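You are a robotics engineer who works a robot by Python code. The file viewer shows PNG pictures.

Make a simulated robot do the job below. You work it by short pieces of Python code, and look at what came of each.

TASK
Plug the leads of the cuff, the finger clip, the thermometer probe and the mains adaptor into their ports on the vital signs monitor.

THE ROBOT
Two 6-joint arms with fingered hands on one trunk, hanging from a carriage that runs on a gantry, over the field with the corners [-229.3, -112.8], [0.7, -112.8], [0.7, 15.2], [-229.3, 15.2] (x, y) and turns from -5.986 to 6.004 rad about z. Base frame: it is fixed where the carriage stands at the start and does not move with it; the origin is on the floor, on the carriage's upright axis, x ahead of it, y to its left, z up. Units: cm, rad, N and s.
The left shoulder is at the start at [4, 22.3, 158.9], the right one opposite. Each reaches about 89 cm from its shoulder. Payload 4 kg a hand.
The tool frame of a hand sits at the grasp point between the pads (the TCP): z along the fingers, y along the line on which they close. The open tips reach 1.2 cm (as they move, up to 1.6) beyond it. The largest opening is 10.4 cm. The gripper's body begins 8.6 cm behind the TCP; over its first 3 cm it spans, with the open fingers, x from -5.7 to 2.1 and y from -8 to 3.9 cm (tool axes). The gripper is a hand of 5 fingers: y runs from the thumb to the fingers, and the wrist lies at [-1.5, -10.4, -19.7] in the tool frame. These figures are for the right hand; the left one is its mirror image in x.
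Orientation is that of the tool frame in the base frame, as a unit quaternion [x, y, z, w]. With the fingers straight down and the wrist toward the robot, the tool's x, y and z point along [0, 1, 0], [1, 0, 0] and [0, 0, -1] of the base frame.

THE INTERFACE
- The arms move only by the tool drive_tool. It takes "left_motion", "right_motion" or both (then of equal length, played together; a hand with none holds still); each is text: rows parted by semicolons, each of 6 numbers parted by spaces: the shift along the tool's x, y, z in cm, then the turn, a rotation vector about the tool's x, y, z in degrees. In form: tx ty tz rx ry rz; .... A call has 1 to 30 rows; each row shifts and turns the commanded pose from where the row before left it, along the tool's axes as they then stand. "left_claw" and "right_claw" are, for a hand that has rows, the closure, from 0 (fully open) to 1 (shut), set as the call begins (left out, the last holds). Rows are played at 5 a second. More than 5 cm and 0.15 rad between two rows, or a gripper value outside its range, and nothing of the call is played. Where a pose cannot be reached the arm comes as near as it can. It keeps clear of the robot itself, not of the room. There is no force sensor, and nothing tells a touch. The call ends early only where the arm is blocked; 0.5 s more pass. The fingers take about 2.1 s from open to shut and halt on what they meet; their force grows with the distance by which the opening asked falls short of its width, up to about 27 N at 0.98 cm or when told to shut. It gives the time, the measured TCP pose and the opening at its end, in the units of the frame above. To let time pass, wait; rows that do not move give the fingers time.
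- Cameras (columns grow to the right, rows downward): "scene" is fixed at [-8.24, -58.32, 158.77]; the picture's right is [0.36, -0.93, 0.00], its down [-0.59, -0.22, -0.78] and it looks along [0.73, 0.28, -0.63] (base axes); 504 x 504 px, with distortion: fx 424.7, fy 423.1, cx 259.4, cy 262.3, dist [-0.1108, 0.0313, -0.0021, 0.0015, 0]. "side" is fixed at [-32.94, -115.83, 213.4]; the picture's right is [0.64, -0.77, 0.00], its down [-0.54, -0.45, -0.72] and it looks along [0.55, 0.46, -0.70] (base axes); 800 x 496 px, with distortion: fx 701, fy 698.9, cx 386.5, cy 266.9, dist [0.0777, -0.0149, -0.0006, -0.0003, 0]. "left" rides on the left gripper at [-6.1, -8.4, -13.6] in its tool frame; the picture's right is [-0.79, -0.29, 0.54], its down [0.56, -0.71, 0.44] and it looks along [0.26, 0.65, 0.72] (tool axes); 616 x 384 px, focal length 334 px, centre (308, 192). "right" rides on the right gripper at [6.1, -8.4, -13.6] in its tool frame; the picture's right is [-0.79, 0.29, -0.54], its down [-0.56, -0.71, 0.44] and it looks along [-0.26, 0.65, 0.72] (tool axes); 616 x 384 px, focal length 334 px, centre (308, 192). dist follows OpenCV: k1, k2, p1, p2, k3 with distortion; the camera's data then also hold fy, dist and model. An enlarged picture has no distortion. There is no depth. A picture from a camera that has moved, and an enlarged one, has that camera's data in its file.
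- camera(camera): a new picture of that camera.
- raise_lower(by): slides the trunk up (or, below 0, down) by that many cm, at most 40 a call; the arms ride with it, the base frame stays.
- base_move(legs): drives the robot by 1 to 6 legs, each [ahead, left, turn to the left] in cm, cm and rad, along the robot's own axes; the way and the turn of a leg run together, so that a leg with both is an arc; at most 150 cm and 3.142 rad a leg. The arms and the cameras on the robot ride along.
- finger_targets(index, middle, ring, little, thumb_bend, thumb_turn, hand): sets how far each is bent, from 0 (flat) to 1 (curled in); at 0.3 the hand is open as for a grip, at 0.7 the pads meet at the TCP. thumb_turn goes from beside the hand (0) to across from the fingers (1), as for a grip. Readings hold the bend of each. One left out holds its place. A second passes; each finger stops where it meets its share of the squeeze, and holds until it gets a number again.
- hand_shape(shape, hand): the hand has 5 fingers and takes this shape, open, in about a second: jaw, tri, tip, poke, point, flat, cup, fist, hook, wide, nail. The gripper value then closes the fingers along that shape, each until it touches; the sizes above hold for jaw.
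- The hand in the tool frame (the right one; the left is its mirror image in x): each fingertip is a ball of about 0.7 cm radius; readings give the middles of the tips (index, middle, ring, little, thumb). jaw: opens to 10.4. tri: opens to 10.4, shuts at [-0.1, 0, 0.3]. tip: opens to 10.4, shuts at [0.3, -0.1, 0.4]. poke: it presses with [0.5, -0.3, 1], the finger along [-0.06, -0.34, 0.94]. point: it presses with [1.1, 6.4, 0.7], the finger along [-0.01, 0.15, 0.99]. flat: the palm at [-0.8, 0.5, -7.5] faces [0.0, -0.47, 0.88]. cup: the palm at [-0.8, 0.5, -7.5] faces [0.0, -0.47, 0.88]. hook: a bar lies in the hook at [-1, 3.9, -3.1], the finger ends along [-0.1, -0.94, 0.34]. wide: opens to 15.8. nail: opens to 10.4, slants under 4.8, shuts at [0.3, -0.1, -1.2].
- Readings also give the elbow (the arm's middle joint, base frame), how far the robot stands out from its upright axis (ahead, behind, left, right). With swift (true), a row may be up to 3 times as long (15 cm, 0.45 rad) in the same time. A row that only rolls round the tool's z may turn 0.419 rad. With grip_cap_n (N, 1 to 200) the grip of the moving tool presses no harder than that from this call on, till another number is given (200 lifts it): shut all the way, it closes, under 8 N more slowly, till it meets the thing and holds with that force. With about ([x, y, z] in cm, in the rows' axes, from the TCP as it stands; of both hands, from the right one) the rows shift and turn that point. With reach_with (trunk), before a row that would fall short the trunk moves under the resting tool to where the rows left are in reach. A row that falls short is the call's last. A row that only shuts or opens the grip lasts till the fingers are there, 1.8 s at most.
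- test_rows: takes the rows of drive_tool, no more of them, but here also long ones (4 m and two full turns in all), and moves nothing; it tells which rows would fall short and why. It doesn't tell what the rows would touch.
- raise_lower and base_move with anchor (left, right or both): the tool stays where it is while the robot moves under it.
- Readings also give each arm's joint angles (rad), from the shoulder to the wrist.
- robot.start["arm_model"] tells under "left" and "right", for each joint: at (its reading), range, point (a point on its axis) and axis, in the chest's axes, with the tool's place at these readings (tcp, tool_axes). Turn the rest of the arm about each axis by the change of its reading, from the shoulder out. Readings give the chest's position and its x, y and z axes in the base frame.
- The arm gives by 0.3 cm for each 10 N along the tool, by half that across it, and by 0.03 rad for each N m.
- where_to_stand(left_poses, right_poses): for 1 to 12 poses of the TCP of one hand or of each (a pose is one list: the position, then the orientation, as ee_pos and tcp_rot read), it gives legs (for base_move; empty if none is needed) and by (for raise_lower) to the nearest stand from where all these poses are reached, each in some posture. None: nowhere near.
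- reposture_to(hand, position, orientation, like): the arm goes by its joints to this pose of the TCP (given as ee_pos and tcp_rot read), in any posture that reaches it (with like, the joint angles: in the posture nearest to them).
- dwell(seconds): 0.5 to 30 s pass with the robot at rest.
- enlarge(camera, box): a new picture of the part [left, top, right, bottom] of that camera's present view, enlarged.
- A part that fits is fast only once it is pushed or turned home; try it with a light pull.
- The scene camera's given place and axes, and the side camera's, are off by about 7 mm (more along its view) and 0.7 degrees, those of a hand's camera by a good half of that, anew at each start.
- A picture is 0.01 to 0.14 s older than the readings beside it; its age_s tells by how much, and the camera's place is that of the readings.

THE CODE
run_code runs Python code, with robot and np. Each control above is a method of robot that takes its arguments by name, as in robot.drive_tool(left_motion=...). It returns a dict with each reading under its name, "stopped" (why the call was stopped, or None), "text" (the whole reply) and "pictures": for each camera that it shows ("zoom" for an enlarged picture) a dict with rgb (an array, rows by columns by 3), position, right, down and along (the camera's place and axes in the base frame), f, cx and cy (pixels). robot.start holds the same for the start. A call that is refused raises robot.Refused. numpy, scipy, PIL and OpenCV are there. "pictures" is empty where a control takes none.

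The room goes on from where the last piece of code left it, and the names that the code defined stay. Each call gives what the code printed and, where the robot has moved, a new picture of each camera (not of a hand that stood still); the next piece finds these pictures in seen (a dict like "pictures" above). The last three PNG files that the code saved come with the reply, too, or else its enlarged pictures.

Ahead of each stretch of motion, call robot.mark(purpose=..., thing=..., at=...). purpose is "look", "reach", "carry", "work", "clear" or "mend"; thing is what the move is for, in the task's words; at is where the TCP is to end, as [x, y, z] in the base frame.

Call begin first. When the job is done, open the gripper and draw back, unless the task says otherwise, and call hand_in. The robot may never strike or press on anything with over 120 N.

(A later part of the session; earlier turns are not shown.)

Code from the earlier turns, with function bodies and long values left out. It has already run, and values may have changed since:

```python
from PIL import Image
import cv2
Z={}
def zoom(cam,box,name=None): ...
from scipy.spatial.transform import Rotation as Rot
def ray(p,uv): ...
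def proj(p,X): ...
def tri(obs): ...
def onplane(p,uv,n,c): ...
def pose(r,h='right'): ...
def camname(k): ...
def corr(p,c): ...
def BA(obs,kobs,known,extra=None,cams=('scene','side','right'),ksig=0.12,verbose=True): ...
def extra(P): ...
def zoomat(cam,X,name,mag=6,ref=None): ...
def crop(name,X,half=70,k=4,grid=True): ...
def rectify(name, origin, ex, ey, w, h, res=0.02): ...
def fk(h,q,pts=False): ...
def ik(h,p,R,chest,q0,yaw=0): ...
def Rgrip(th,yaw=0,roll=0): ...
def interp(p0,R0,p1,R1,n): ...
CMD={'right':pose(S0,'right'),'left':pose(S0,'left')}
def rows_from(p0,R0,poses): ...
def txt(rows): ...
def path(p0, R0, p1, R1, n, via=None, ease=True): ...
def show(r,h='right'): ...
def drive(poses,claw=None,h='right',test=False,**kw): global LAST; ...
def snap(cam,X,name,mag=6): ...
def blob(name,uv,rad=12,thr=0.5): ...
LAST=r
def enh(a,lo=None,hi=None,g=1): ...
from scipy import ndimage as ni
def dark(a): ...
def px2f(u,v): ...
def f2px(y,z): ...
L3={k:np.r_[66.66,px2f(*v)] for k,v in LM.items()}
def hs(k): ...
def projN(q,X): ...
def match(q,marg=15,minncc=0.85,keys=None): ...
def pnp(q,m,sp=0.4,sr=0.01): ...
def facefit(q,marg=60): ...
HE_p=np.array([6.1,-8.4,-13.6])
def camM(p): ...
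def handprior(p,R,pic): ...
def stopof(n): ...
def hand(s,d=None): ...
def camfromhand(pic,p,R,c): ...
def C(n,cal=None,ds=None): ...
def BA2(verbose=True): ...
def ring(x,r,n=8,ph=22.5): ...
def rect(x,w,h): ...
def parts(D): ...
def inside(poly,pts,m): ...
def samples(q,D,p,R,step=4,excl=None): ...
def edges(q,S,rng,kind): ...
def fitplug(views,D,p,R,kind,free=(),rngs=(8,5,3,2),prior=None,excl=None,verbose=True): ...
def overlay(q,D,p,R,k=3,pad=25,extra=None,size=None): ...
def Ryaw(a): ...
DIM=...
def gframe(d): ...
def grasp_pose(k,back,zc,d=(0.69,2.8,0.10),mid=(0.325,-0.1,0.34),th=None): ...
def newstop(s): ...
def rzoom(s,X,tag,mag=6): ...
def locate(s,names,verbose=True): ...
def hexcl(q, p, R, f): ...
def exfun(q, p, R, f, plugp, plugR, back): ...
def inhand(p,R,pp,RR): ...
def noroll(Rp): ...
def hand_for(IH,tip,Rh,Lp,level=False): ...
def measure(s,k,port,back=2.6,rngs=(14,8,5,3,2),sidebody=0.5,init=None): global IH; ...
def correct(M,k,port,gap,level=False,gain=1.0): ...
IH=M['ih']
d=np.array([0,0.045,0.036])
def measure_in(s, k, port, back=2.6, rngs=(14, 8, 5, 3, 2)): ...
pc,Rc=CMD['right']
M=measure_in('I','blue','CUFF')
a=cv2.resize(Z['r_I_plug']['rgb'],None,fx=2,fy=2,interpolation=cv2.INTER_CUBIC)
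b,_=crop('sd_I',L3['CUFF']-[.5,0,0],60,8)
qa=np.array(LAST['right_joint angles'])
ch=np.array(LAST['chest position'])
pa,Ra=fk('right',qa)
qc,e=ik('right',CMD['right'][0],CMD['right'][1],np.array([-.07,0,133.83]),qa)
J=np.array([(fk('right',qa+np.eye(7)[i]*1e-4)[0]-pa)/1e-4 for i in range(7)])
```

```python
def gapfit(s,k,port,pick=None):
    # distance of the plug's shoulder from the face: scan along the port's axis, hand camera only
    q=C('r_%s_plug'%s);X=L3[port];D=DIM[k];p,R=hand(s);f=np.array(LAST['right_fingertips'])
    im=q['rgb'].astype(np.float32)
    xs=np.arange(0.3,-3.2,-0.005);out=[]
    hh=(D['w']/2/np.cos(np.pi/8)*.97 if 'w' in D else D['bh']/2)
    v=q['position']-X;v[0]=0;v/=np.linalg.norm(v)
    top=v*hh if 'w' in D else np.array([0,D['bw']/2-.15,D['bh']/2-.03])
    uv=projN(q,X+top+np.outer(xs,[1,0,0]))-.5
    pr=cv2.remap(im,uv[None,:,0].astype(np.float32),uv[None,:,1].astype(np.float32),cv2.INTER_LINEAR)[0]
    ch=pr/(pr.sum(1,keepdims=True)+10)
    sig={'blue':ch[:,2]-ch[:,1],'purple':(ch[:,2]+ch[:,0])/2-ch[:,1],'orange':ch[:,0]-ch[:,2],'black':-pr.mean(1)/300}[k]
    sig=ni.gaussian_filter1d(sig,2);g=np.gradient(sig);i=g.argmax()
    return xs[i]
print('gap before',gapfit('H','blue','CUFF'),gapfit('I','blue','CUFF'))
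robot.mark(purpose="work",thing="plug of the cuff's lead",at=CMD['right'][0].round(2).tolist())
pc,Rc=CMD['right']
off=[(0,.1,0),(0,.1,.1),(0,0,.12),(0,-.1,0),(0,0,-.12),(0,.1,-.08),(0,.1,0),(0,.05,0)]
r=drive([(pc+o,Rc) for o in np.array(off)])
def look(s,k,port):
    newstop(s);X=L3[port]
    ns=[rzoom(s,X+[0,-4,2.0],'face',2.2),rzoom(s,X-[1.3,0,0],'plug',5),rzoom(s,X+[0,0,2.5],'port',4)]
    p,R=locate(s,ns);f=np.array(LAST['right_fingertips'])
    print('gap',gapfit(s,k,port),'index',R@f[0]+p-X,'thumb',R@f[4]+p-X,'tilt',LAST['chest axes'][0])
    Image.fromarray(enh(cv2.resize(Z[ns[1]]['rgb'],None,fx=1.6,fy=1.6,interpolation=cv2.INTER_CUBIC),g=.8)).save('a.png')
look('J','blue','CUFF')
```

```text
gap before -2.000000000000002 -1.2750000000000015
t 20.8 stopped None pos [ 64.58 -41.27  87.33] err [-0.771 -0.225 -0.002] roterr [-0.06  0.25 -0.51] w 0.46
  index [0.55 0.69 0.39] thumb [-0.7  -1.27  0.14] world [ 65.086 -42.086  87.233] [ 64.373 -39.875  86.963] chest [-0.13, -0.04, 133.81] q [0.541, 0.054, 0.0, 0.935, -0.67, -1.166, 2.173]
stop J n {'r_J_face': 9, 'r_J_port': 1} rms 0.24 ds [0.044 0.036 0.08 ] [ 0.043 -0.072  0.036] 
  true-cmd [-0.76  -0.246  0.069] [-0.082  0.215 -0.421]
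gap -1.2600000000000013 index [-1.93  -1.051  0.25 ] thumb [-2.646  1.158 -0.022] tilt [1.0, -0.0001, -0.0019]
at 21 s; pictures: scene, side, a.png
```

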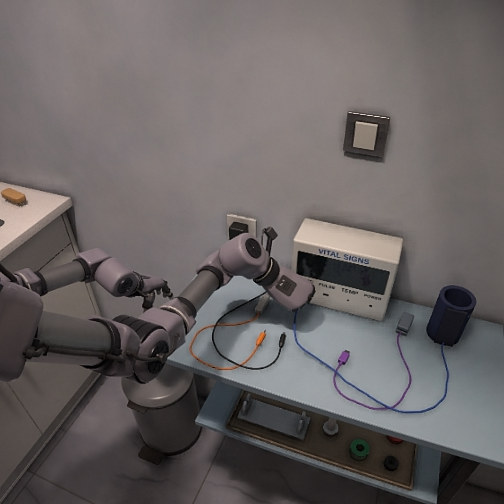

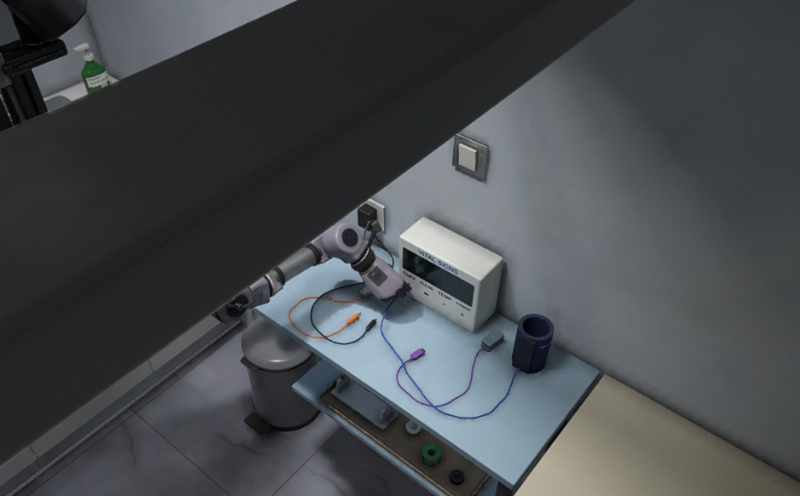

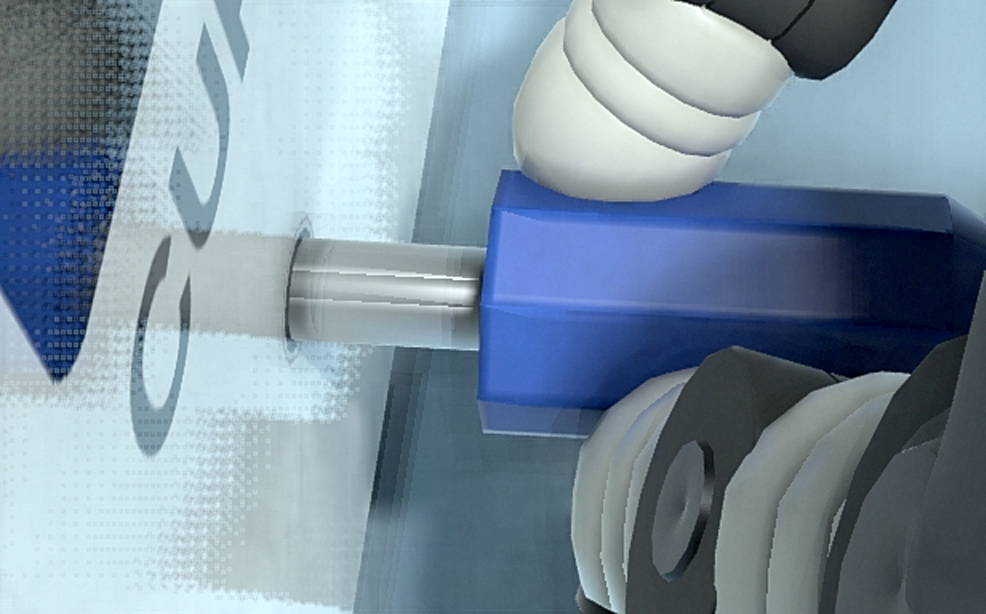

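```python
pc,Rc=CMD['right']
r=drive([(pc+np.array(o),Rc) for o in [(-.3,-.06,.04),(-.6,-.12,.08),(-.84,-.17,.12),(-1.0,-.17,.12),(-1.1,-.17,.12)]])
look('K','blue','CUFF')
```

```text
t 22.1 stopped None pos [ 64.35 -41.21  87.55] err [0.099 0.005 0.098] roterr [-0.23 -0.34 -0.21] w 0.46
  index [0.55 0.69 0.39] thumb [-0.54 -1.33  0.17] world [ 64.861 -42.023  87.461] [ 64.297 -39.798  87.246] chest [0.07, -0.13, 133.71] q [0.515, 0.056, 0.0, 0.979, -0.665, -1.169, 2.162]
stop K n {'r_K_face': 10, 'r_K_plug': 2, 'r_K_port': 2} rms 0.2 ds [-0.005 -0.005  0.041] [ 0.078 -0.076  0.077] 
  true-cmd [ 0.146 -0.058  0.137] [-0.075 -0.351 -0.083]
gap -1.2450000000000012 index [-2.119 -1.031  0.443] thumb [-2.688  1.193  0.234] tilt [1.0, 0.0002, 0.0007]
at 22 s; pictures: scene, left, side, a.png
```

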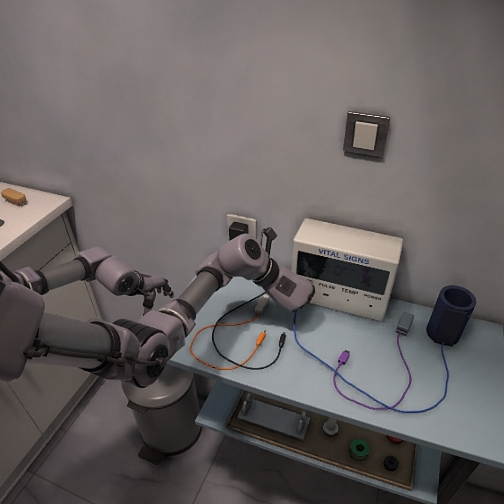

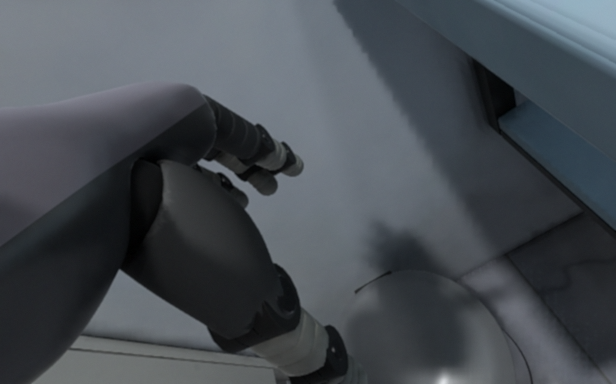

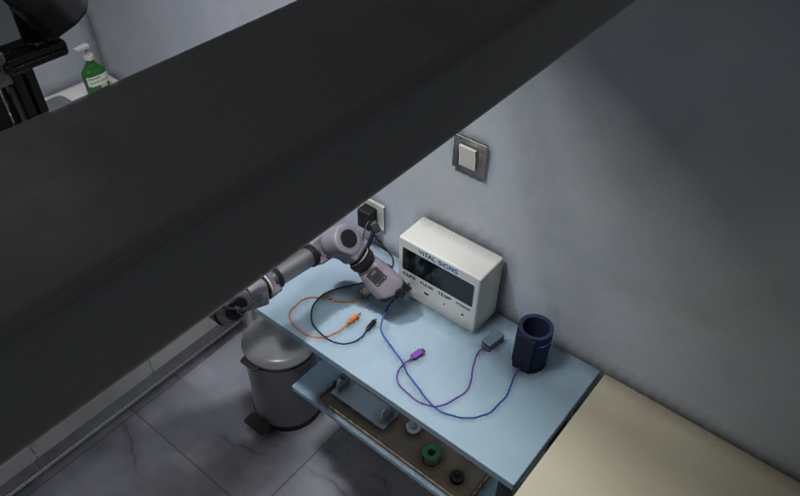

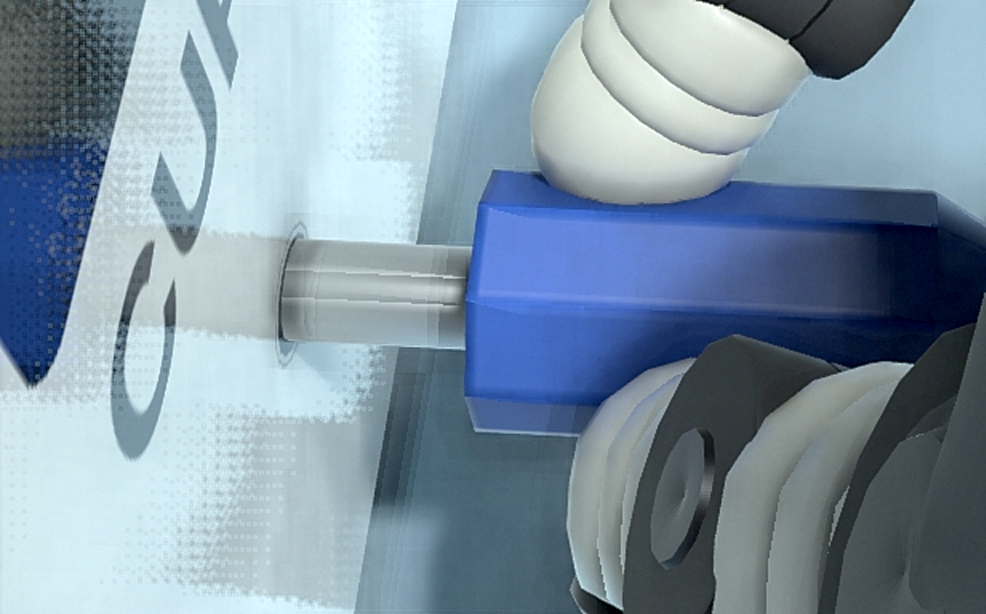

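```python
DSQ=(0.58,2.42,0.23);MSQ=np.array([0.32,-0.33,0.465])
def regrip_pose(port,xpinch,th,yaw):
    Rt=Rgrip(th,yaw)@gframe(DSQ).T
    c=L3[port]+[xpinch,0,0]
    pt=c-Rt@MSQ
    return pt-np.array([0,-0.05,0.04]),Rot.from_rotvec(-np.radians([0,-0.25,0.25])).as_matrix()@Rt
pn,Rn=regrip_pose('CUFF',-1.25-2.05,45,-10)
print(pn,np.degrees(Rot.from_matrix(Rn@CMD['right'][1].T).as_rotvec()))
for n,t in(('camera',HE_p),('littleDIP',[-5.06,-.23,-4.25]),('littlePIP',[-5.5,1.77,-4.52]),('wrist',[-1.5,-10.4,-19.7]),('indexopen',[.78,2.2,.38]),('thumbopen',[-.05,-2.5,.26])): print(n,Rn@t+pn)
robot.mark(purpose="mend",thing="plug of the cuff's lead",at=pn.round(2).tolist())
r=drive([CMD['right']]+path(*CMD['right'],pn,Rn,5),claw=0.7)
look('L','blue','CUFF')
```

```text
[ 63.084 -41.096  87.084] [ -3.721 -10.751 -12.413]
camera [ 61.066 -32.62  101.808]
littleDIP [ 57.159 -38.207  86.569]
littlePIP [ 55.908 -39.821  86.252]
wrist [ 53.014 -26.834 101.   ]
indexopen [ 62.953 -43.456  87.141]
thumbopen [ 64.221 -38.854  87.114]
t 24.7 stopped None pos [ 63.07 -41.26  87.02] err [-0.014 -0.164 -0.064] roterr [ 0.3  -0.26  0.13] w 3.4
  index [0.62 2.22 0.35] thumb [-0.03 -2.45  0.27] world [ 62.816 -43.577  86.972] [ 64.201 -39.07   87.069] chest [-0.11, 0.05, 133.89] q [0.466, 0.014, 0.0, 0.934, -0.89, -1.15, 2.567]
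stop L n {'r_L_face': 10, 'r_L_plug': 1, 'r_L_port': 3} rms 0.17 ds [0.014 0.056 0.004] [ 0.063 -0.065  0.017] 
  true-cmd [-0.013 -0.108  0.015] [ 0.348 -0.208  0.082]
gap -1.2900000000000014 index [-4.213 -2.467 -0.006] thumb [-2.824  2.039  0.094] tilt [1.0, 0.0, 0.0001]
at 25 s; pictures: scene, right, side, a.png
```

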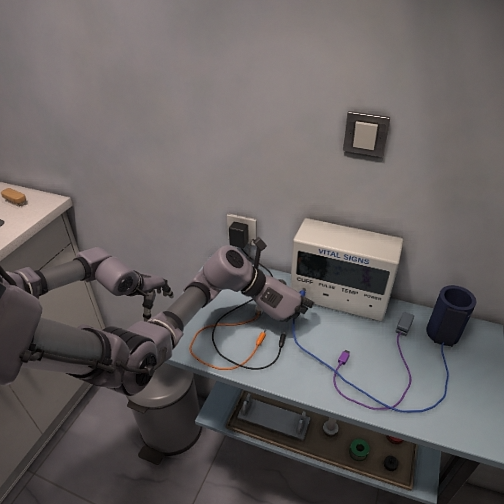

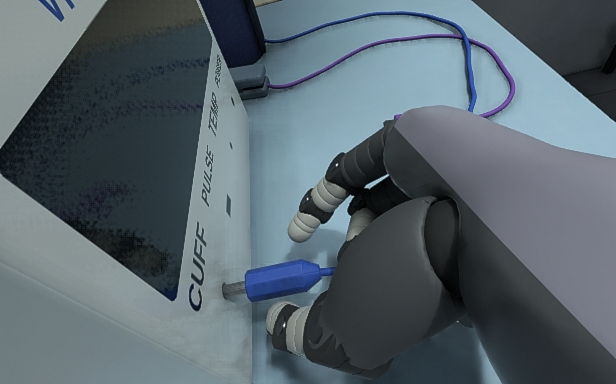

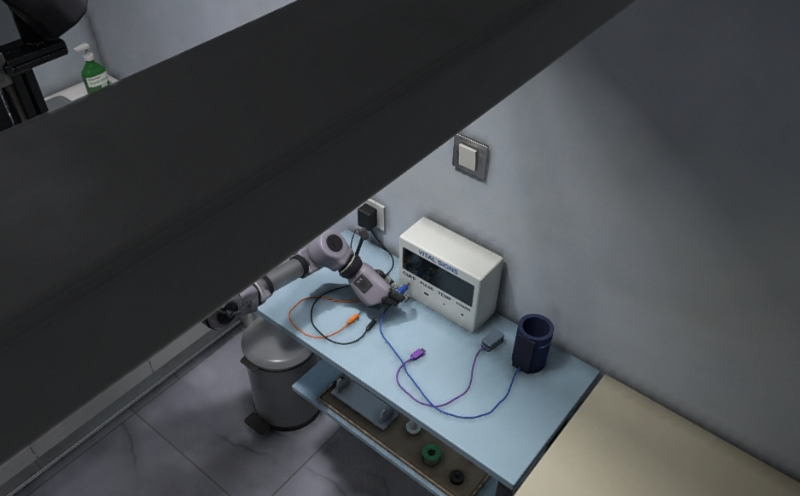

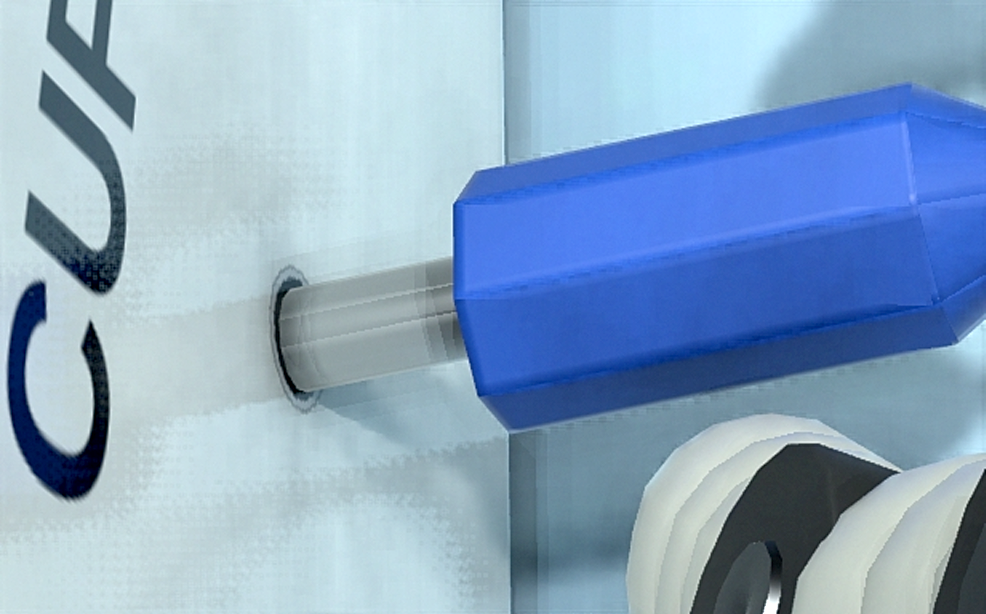

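```python
X=L3['CUFF']
n=rzoom('L',X-[2.6,0,0],'plug2',4.5);snap('side',X+[-1,-2,1],'sd_L',6)
def sidecam(sn):
    qs=dict(C(sn));m=match(qs,10,.9);sh=np.median([m[j][0]-projN(qs,L3[j]) for j in m],0)
    qs['cx']+=sh[0];qs['cy']+=sh[1];return qs
q=C(n);qs=sidecam('sd_L')
def expin(q,X,m=.25):
    a=projN(q,X-[m,0,0]);b=projN(q,X+[1,0,0]);return lambda pts,ks:(ks==1)&((pts-a)@(b-a)>0)
pp=X-[1.27,0,0]
def exs(pts,ks):
    a=projN(qs,pp-[1.6,0,0]);b=projN(qs,pp-[3,0,0]);return expin(qs,X,.5)(pts,ks)|((pts-a)@(b-a)>0)
for roll in(-15,0,15):
    _,pp1,RR1=fitplug([q,qs],DIM['blue'],pp,Rot.from_euler('x',roll,degrees=True).as_matrix(),'blue',rngs=(14,8,5,3,2),excl={0:expin(q,X),1:exs})
    print(pp1-X,RR1[:,0])
Image.fromarray(np.hstack([overlay(q,DIM['blue'],pp1,RR1,size=750,pad=40,extra=[X]),overlay(qs,DIM['blue'],pp1,RR1,size=750,pad=40,extra=[X])])).save('a.png')
```

```text
blue n 279 med 0.27 p [ 65.742 -41.049  87.041] ypr [ -0.2   -0.79 -11.56] sd [0.005 0.008 0.016] [0.67 0.62 0.32] {}
[-1.286  0.005 -0.013] [ 1.    -0.004  0.014]
blue n 280 med 0.28 p [ 65.741 -41.054  87.044] ypr [-0.24 -0.48  2.57] sd [0.007 0.009 0.018] [0.76 0.53 0.28] {}
[-1.287 -0.    -0.011] [ 1.    -0.004  0.008]
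blue n 279 med 0.28 p [ 65.742 -41.055  87.042] ypr [-0.24 -0.49  2.47] sd [0.007 0.009 0.017] [0.8  0.58 0.31] {}
[-1.286 -0.001 -0.013] [ 1.    -0.004  0.009]
at 25 s; pictures: a.png
```

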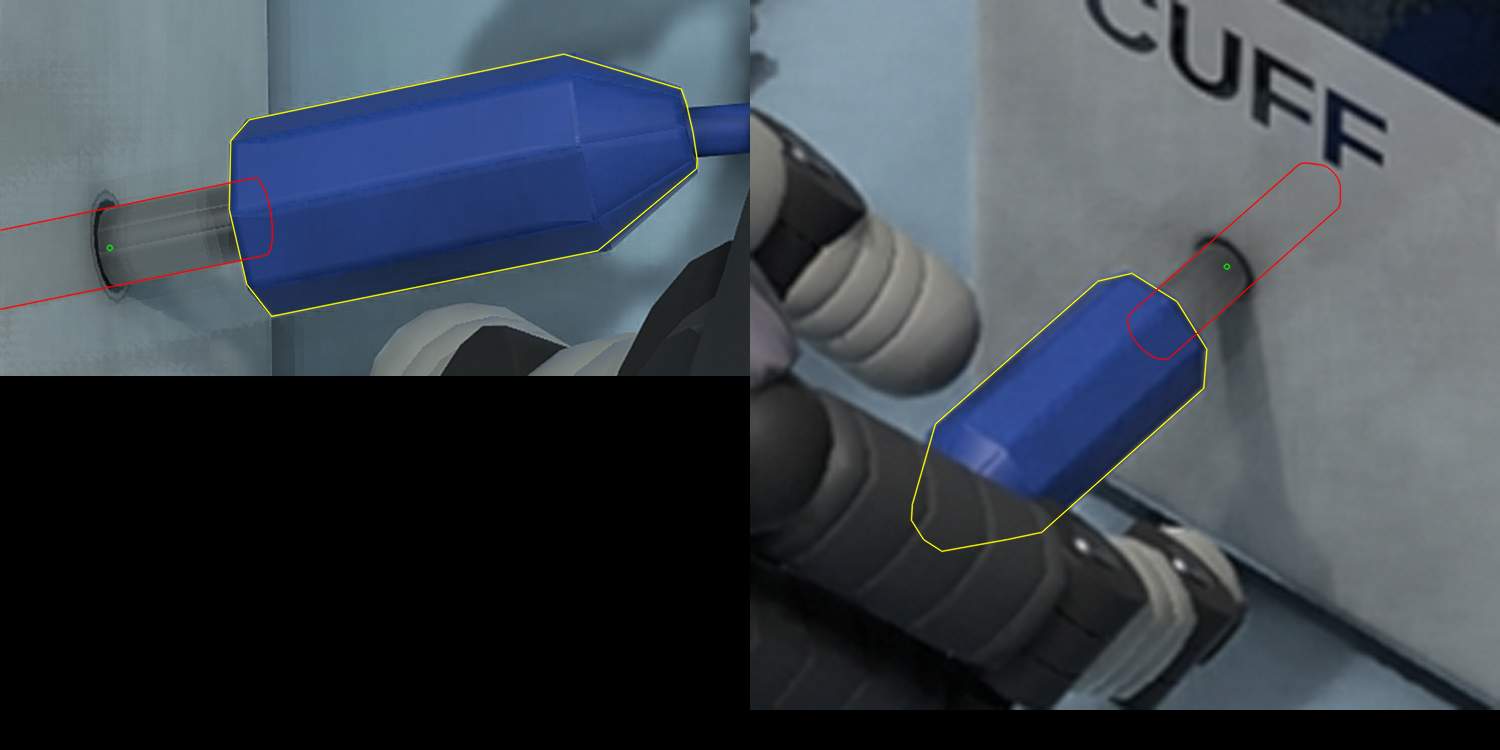

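```python
pc,Rc=CMD['right']
r=drive([(pc+[0,.06,-.02],Rc)]*1+[(pc+[0,.06,-.02],Rc)],claw=1.0)
look('M','blue','CUFF')
```

```text
t 26.8 stopped None pos [ 62.96 -41.11  87.24] err [-0.124 -0.074  0.176] roterr [ 0.42 -0.18  0.17] w 1.1
  index [0.67 0.86 0.39] thumb [-0.07 -1.59  0.28] world [ 63.302 -42.212  87.34 ] [ 63.733 -39.693  87.165] chest [-0.11, 0.05, 133.88] q [0.464, 0.012, 0.0, 0.939, -0.888, -1.154, 2.564]
stop M n {'r_M_face': 10, 'r_M_plug': 2, 'r_M_port': 3} rms 0.13 ds [ 0.067 -0.001  0.023] [ 0.019 -0.053  0.027] 
  true-cmd [-0.016 -0.05   0.173] [ 0.454 -0.23   0.155]
gap -1.3050000000000013 index [-3.618 -1.134  0.282] thumb [-3.186  1.385  0.108] tilt [1.0, 0.0, 0.0002]
at 27 s; pictures: scene, right, side, a.png
```

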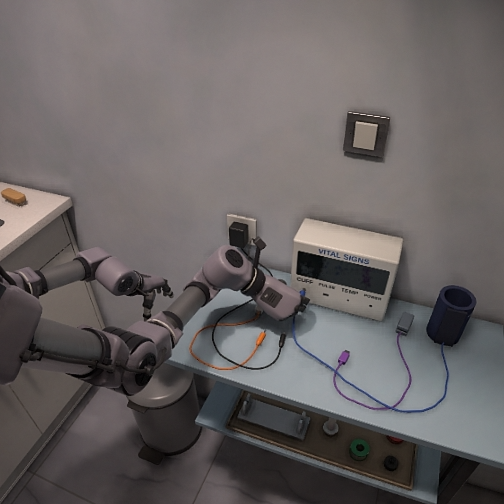

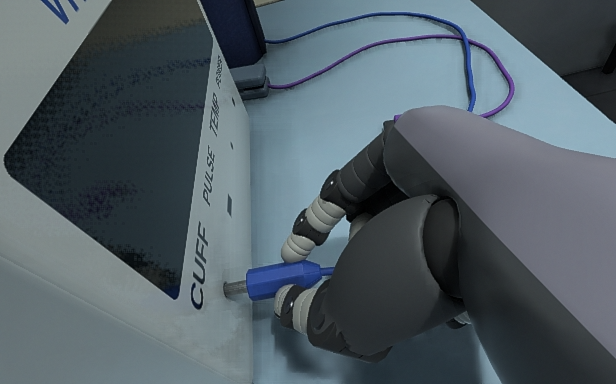

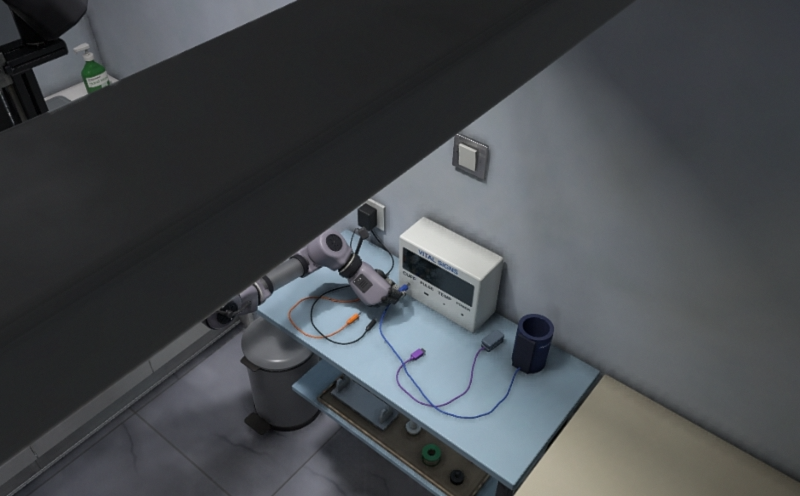

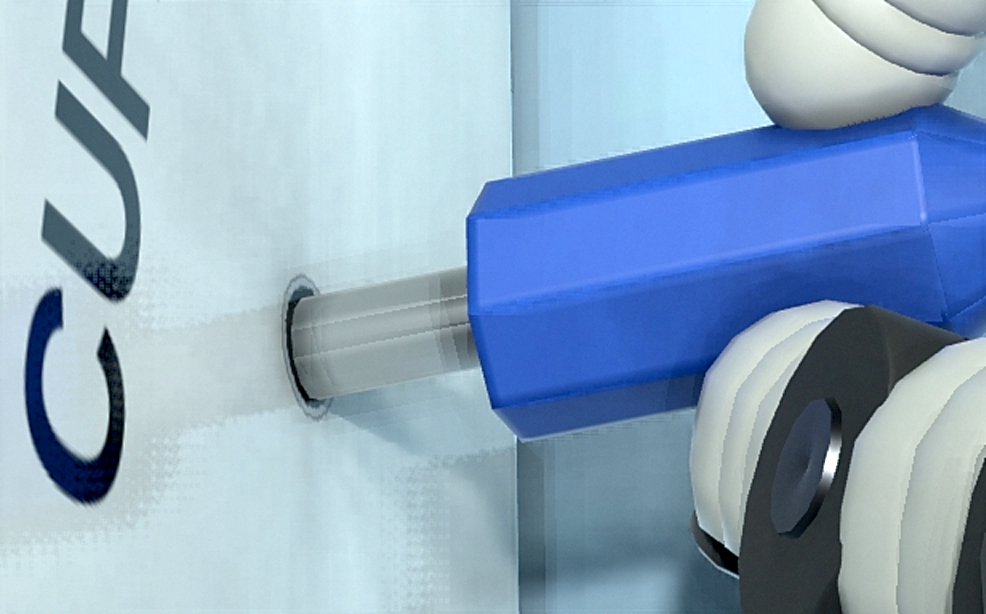

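```python
BASE=[np.array([-0.013,-0.085,0.015]),np.radians([0.35,-0.21,0.1])]
def wrench(s,port):
    p,R=hand(s);pc,Rc=CMD['right']
    d=p-pc-BASE[0];w=Rot.from_matrix(R@Rc.T).as_rotvec()-BASE[1]
    z=R[:,2];Cm=0.015*np.eye(3)+0.015*np.outer(z,z)+np.array([[.0045,0,.0043],[0,.003,0],[.0043,0,.006]])
    F=-np.linalg.solve(Cm,d);w[1]-=F[0]*6.5e-5
    Mo=-w/0.03*100+np.cross(p-L3[port],F)
    print('  force on plug',F.round(1),'moment at mouth Ncm',Mo.round(0))
    return F,Mo
wrench('M','CUFF')
robot.mark(purpose="work",thing="plug of the cuff's lead",at=(CMD['right'][0]+[1.3,0,0]).round(2).tolist())
pc,Rc=CMD['right']
r=drive([(pc+np.array(o),Rc) for o in [(.15,0.02,.2),(.4,0.03,.2),(.6,0.03,.17)]])
look('N','blue','CUFF');wrench('N','CUFF')
```

```text
force on plug [-0.6 -1.3 -5.5] moment at mouth Ncm [ -6. -21.   2.]
t 27.9 stopped None pos [ 63.18 -41.13  87.27] err [-0.504 -0.124  0.036] roterr [ 0.18 -0.01 -0.07] w 1.03
  index [0.63 0.8  0.31] thumb [-0.19 -1.34  0.18] world [ 63.463 -42.147  87.409] [ 63.717 -39.881  87.147] chest [-0.1, -0.09, 133.77] q [0.48, 0.01, 0.0, 0.918, -0.892, -1.154, 2.567]
stop N n {'r_N_face': 10, 'r_N_plug': 2, 'r_N_port': 3} rms 0.17 ds [0.052 0.008 0.039] [ 0.086 -0.066  0.006] 
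  true-cmd [-0.402 -0.085  0.025] [ 0.317 -0.006 -0.012]
gap -1.2700000000000014 index [-3.462 -1.054  0.34 ] thumb [-3.21   1.214  0.084] tilt [1.0, -0.0002, -0.0008]
  force on plug [15.   1.6  1. ] moment at mouth Ncm [ 2. -2.  1.]
at 28 s; pictures: scene, side, a.png
```

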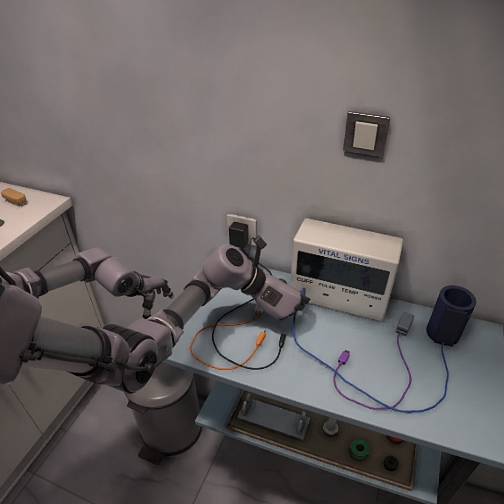

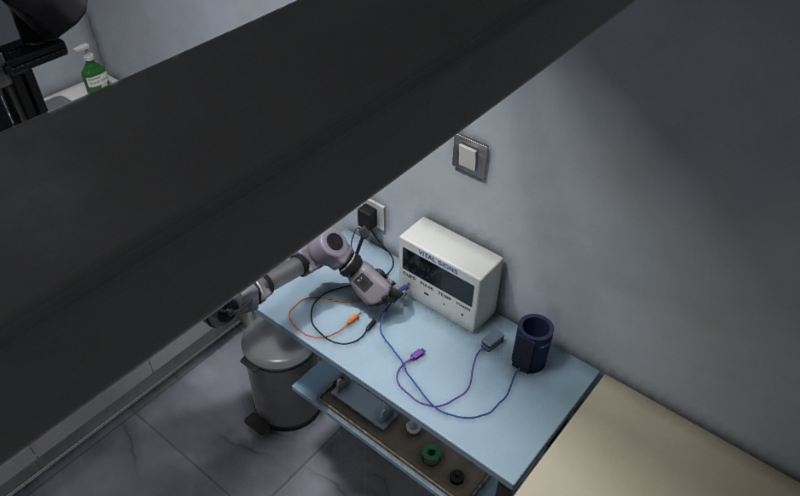

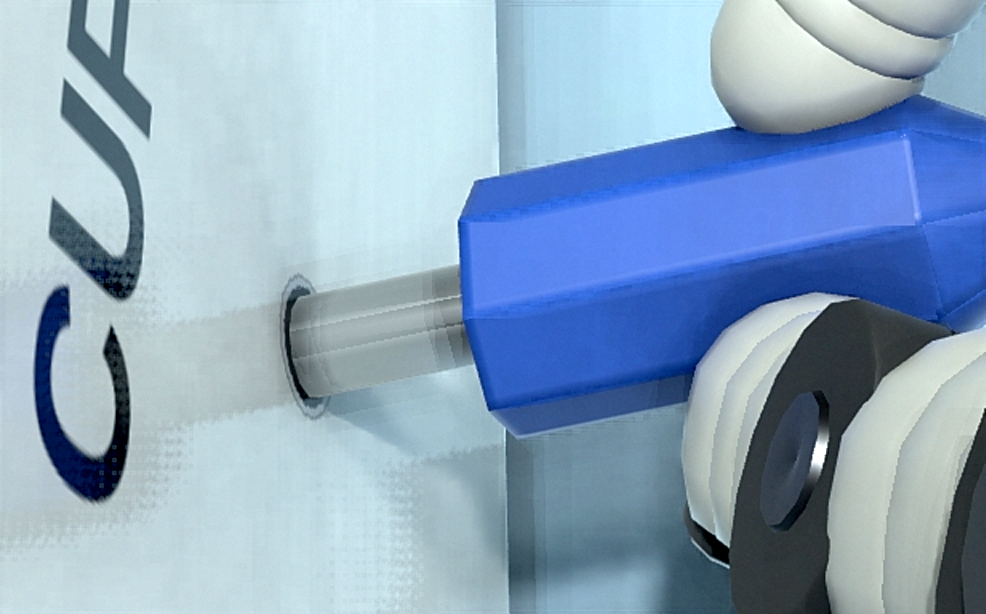

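```python
pc,Rc=CMD['right']
r=drive([(pc+np.array(o),Rc) for o in [(.2,0.0,-.04),(.45,0.0,-.09),(.65,0.0,-.13)]])
look('O','blue','CUFF');wrench('O','CUFF')
```

```text
t 29.0 stopped None pos [ 63.74 -41.11  87.31] err [-0.594 -0.104  0.206] roterr [ 0.31 -0.02 -0.38] w 0.93
  index [0.63 0.8  0.31] thumb [-0.62 -1.24  0.03] world [ 64.017 -42.129  87.447] [ 63.875 -39.769  86.986] chest [-0.21, 0.06, 133.87] q [0.501, 0.01, 0.0, 0.887, -0.897, -1.15, 2.581]
stop O n {'r_O_face': 10, 'r_O_plug': 2, 'r_O_port': 4} rms 0.16 ds [ 0.028 -0.001  0.075] [ 0.011 -0.082  0.112] 
  true-cmd [-0.587 -0.084  0.251] [ 0.33  -0.066 -0.264]
gap -1.2550000000000014 index [-3.001 -1.054  0.436] thumb [-3.148  1.306 -0.024] tilt [1.0, -0.0001, -0.0015]
  force on plug [21.4  3.2 -6.4] moment at mouth Ncm [  0. -18.  11.]
at 29 s; pictures: scene, right, side, a.png
```

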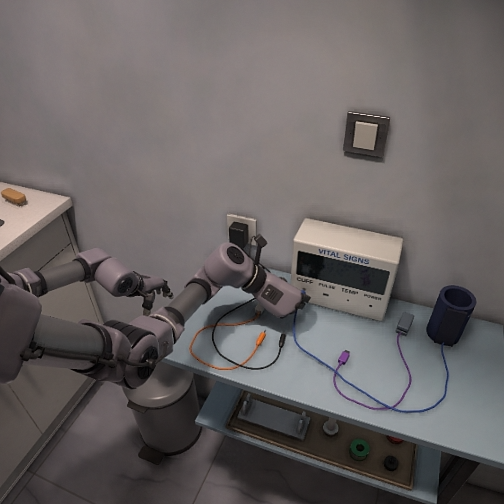

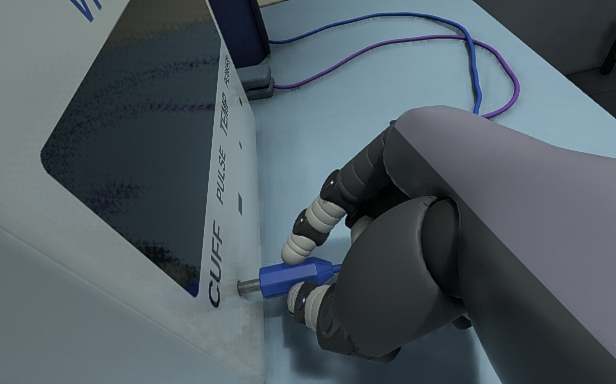

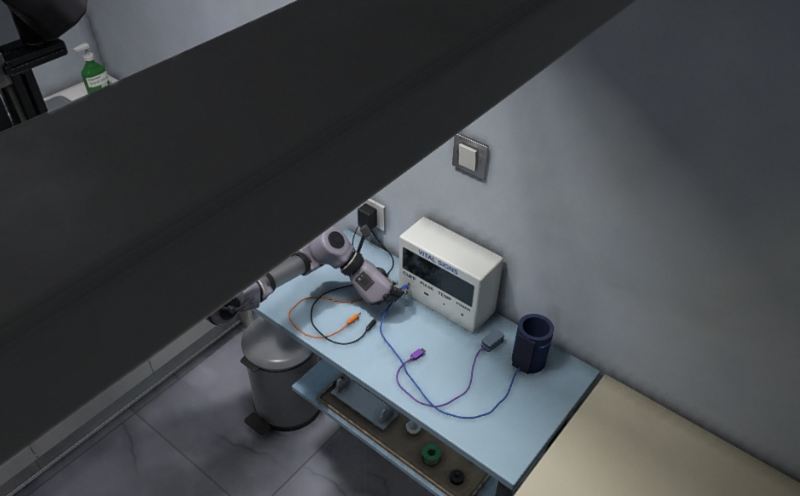

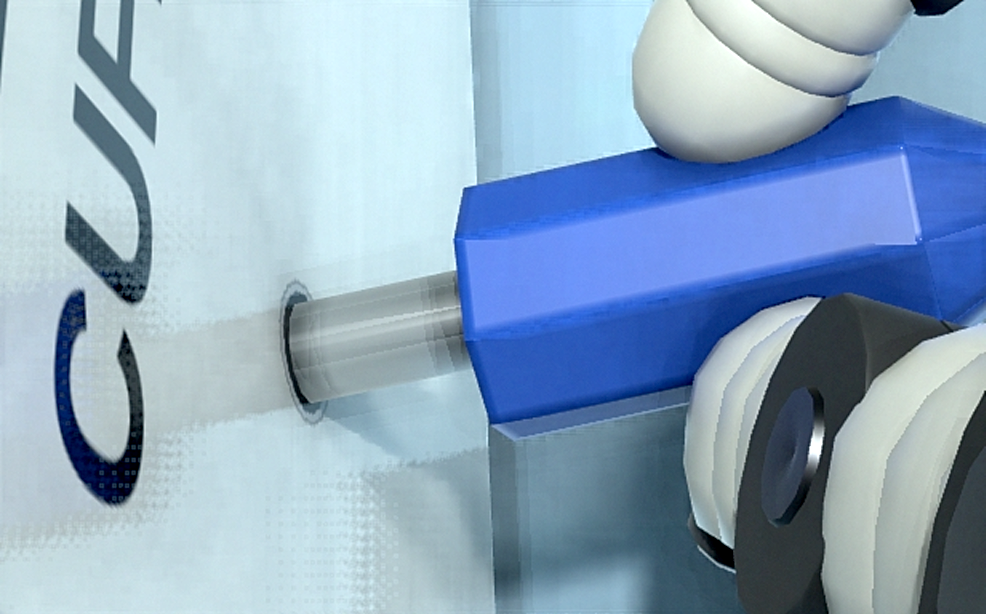

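```python
Rt=Rgrip(45,2)@gframe(DSQ).T
c=L3['CUFF']+[-3.09,0.12,0.2]
pn=c-Rt@MSQ-BASE[0];Rn=Rot.from_rotvec(-BASE[1]).as_matrix()@Rt
print(pn-CMD['right'][0])
r=drive(path(*CMD['right'],pn,Rn,4)+[(pn-[.15,0,0],Rn),(pn-[.28,0,0],Rn)])
look('P','blue','CUFF');wrench('P','CUFF')
```

```text
[-0.994 -0.067  0.205]
t 30.7 stopped None pos [ 63.23 -41.2   87.54] err [ 0.17  -0.127  0.231] roterr [ 0.   -0.24 -0.07] w 0.89
  index [0.55 0.74 0.31] thumb [-0.49 -1.33  0.19] world [ 63.677 -42.058  87.639] [ 63.294 -39.815  87.189] chest [0.14, -0.02, 133.63] q [0.379, 0.054, 0.0, 1.082, -0.791, -1.018, 2.351]
stop P n {'r_P_face': 11, 'r_P_plug': 1, 'r_P_port': 4} rms 0.16 ds [ 0.081 -0.084  0.037] [ 0.081 -0.062  0.064] 
  true-cmd [ 0.262 -0.223  0.246] [ 0.053 -0.23  -0.053]
gap -1.4850000000000014 index [-3.258 -1.1    0.597] thumb [-3.642  1.143  0.149] tilt [1.0, 0.0001, 0.0008]
  force on plug [-11.1   7.6  -9.5] moment at mouth Ncm [ 16. -42. -22.]
at 31 s; pictures: scene, right, left, side, a.png
```

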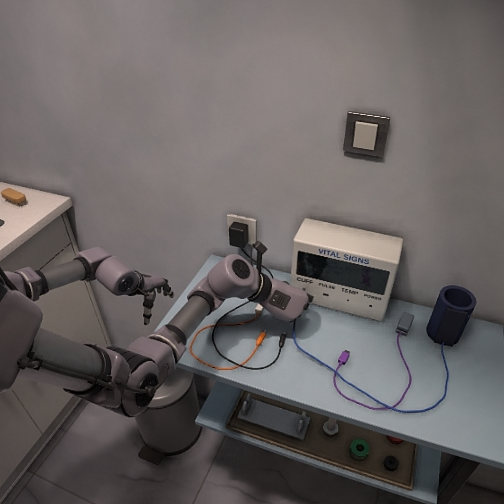

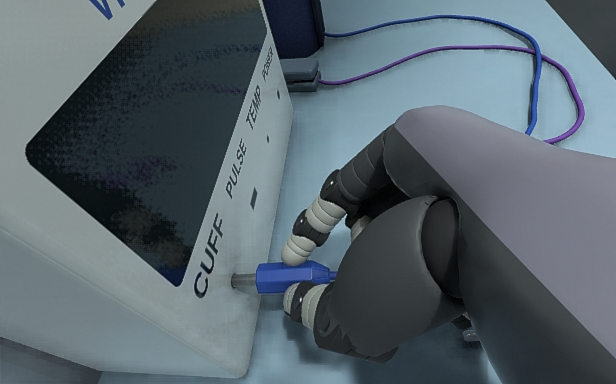

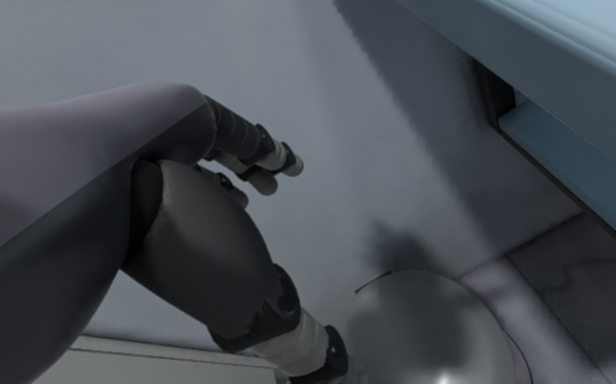

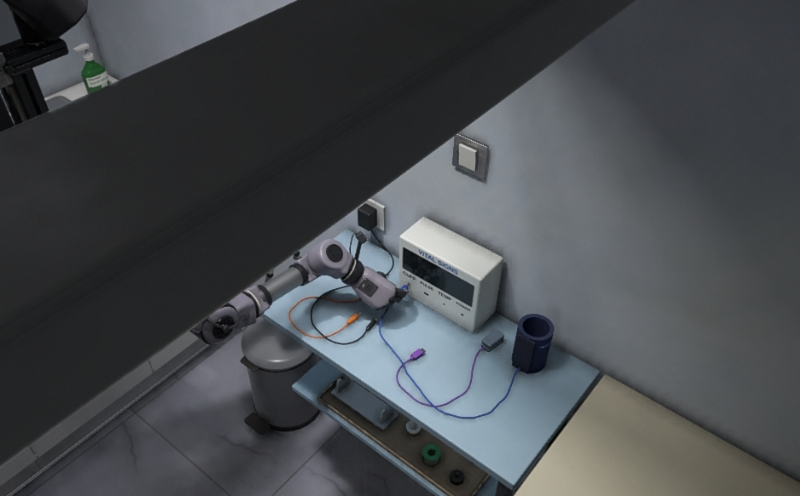

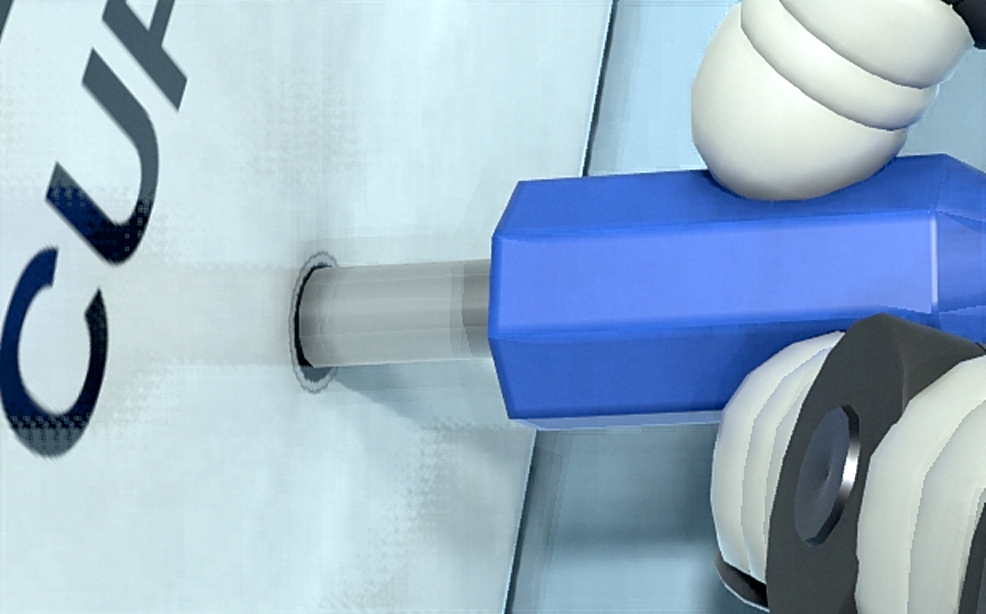

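```python
def Ctot(R):
    z=R[:,2];y=R[:,1];x=R[:,0]
    return 0.015*np.eye(3)+0.015*np.outer(z,z)+np.array([[.0045,0,.0043],[0,.003,0],[.0043,0,.006]])+0.014*np.outer(z,z)+0.005*np.outer(x,x)+0.008*np.outer(y,y)
F,Mo=wrench('P','CUFF')
pc,Rc=CMD['right'];d0=Ctot(Rc)@(np.zeros(3)-F*[1,.85,.85]);d1=d0+Ctot(Rc)@[5,0,0];print(d0,d1)
r=drive([(pc+d0*.5,Rc),(pc+d0,Rc),(pc+d1,Rc)])
look('Q','blue','CUFF');wrench('Q','CUFF')
```

```text
force on plug [-11.1   7.6  -9.5] moment at mouth Ncm [ 16. -42. -22.]
[ 0.348 -0.162  0.215] [ 0.53  -0.165  0.177]
t 31.8 stopped None pos [ 63.4  -41.3   87.38] err [-0.191 -0.062 -0.105] roterr [ 0.07  0.01 -0.16] w 0.89
  index [0.55 0.74 0.31] thumb [-0.54 -1.27  0.17] world [ 63.846 -42.159  87.476] [ 63.404 -39.962  87.003] chest [-0.07, 0.0, 133.79] q [0.387, 0.056, 0.0, 1.072, -0.789, -1.018, 2.351]
stop Q n {'r_Q_face': 10, 'r_Q_plug': 1, 'r_Q_port': 4} rms 0.17 ds [-0.013 -0.014  0.031] [ 0.095 -0.062  0.021] 
  true-cmd [-0.209 -0.112  0.028] [ 0.11  -0.027 -0.11 ]
gap -1.5400000000000016 index [-3.2   -1.155  0.554] thumb [-3.643  1.042  0.083] tilt [1.0, -0.0001, -0.0002]
  force on plug [7.4 1.8 0.3] moment at mouth Ncm [13. -5.  8.]
at 32 s; pictures: scene, side, a.png
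```

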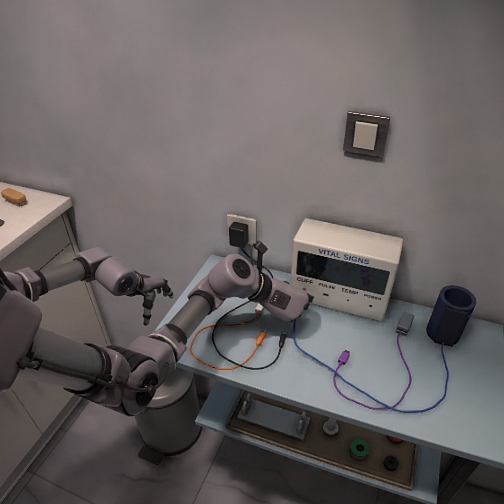

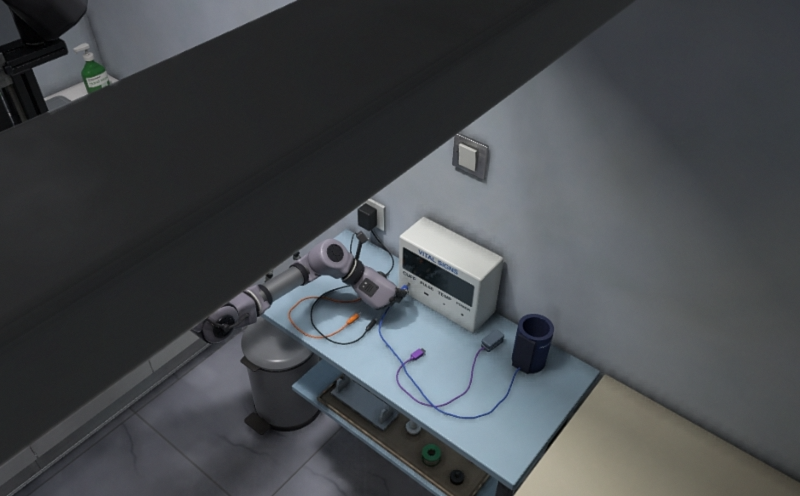

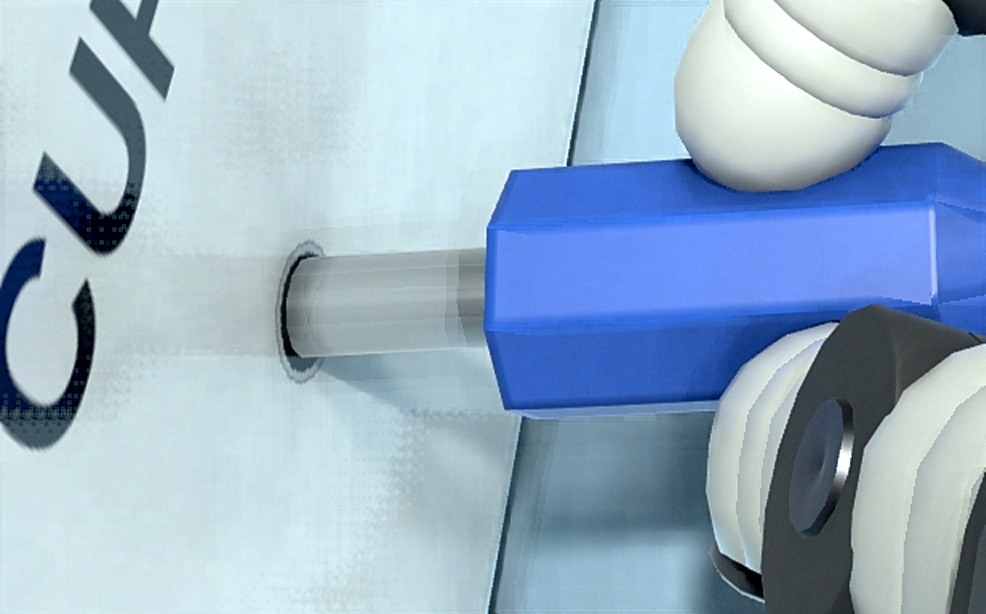

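```python
F,Mo=wrench('Q','CUFF')
pc,Rc=CMD['right'];d1=Ctot(Rc)@[6,-1,0]+[.27,0,0];print(d1)
r=drive([(pc+d1*s,Rc) for s in(.35,.7,1)])
look('R','blue','CUFF');wrench('R','CUFF')
```

```text
force on plug [7.4 1.8 0.3] moment at mouth Ncm [13. -5.  8.]
[ 0.49  -0.03  -0.047]
t 32.8 stopped None pos [ 63.54 -41.38  87.61] err [-0.54  -0.112  0.172] roterr [ 0.01  0.03 -0.31] w 0.92
  index [0.57 0.52 0.21] thumb [-0.79 -1.24  0.14] world [ 63.971 -42.022  87.812] [ 63.35  -40.017  87.075] chest [-0.12, 0.0, 133.79] q [0.398, 0.054, 0.0, 1.058, -0.792, -1.016, 2.356]
stop R n {'r_R_face': 10, 'r_R_plug': 1, 'r_R_port': 3} rms 0.18 ds [0.066 0.029 0.002] [ 0.069 -0.063  0.072] 
  true-cmd [-0.438 -0.063  0.167] [ 0.129 -0.006 -0.212]
gap -1.5450000000000015 index [-2.953 -0.919  0.752] thumb [-3.578  1.087  0.018] tilt [1.0, -0.0001, -0.0007]
  force on plug [15.3 -0.4 -3.6] moment at mouth Ncm [ 14. -12.  24.]
at 33 s; pictures: scene, side, a.png
```

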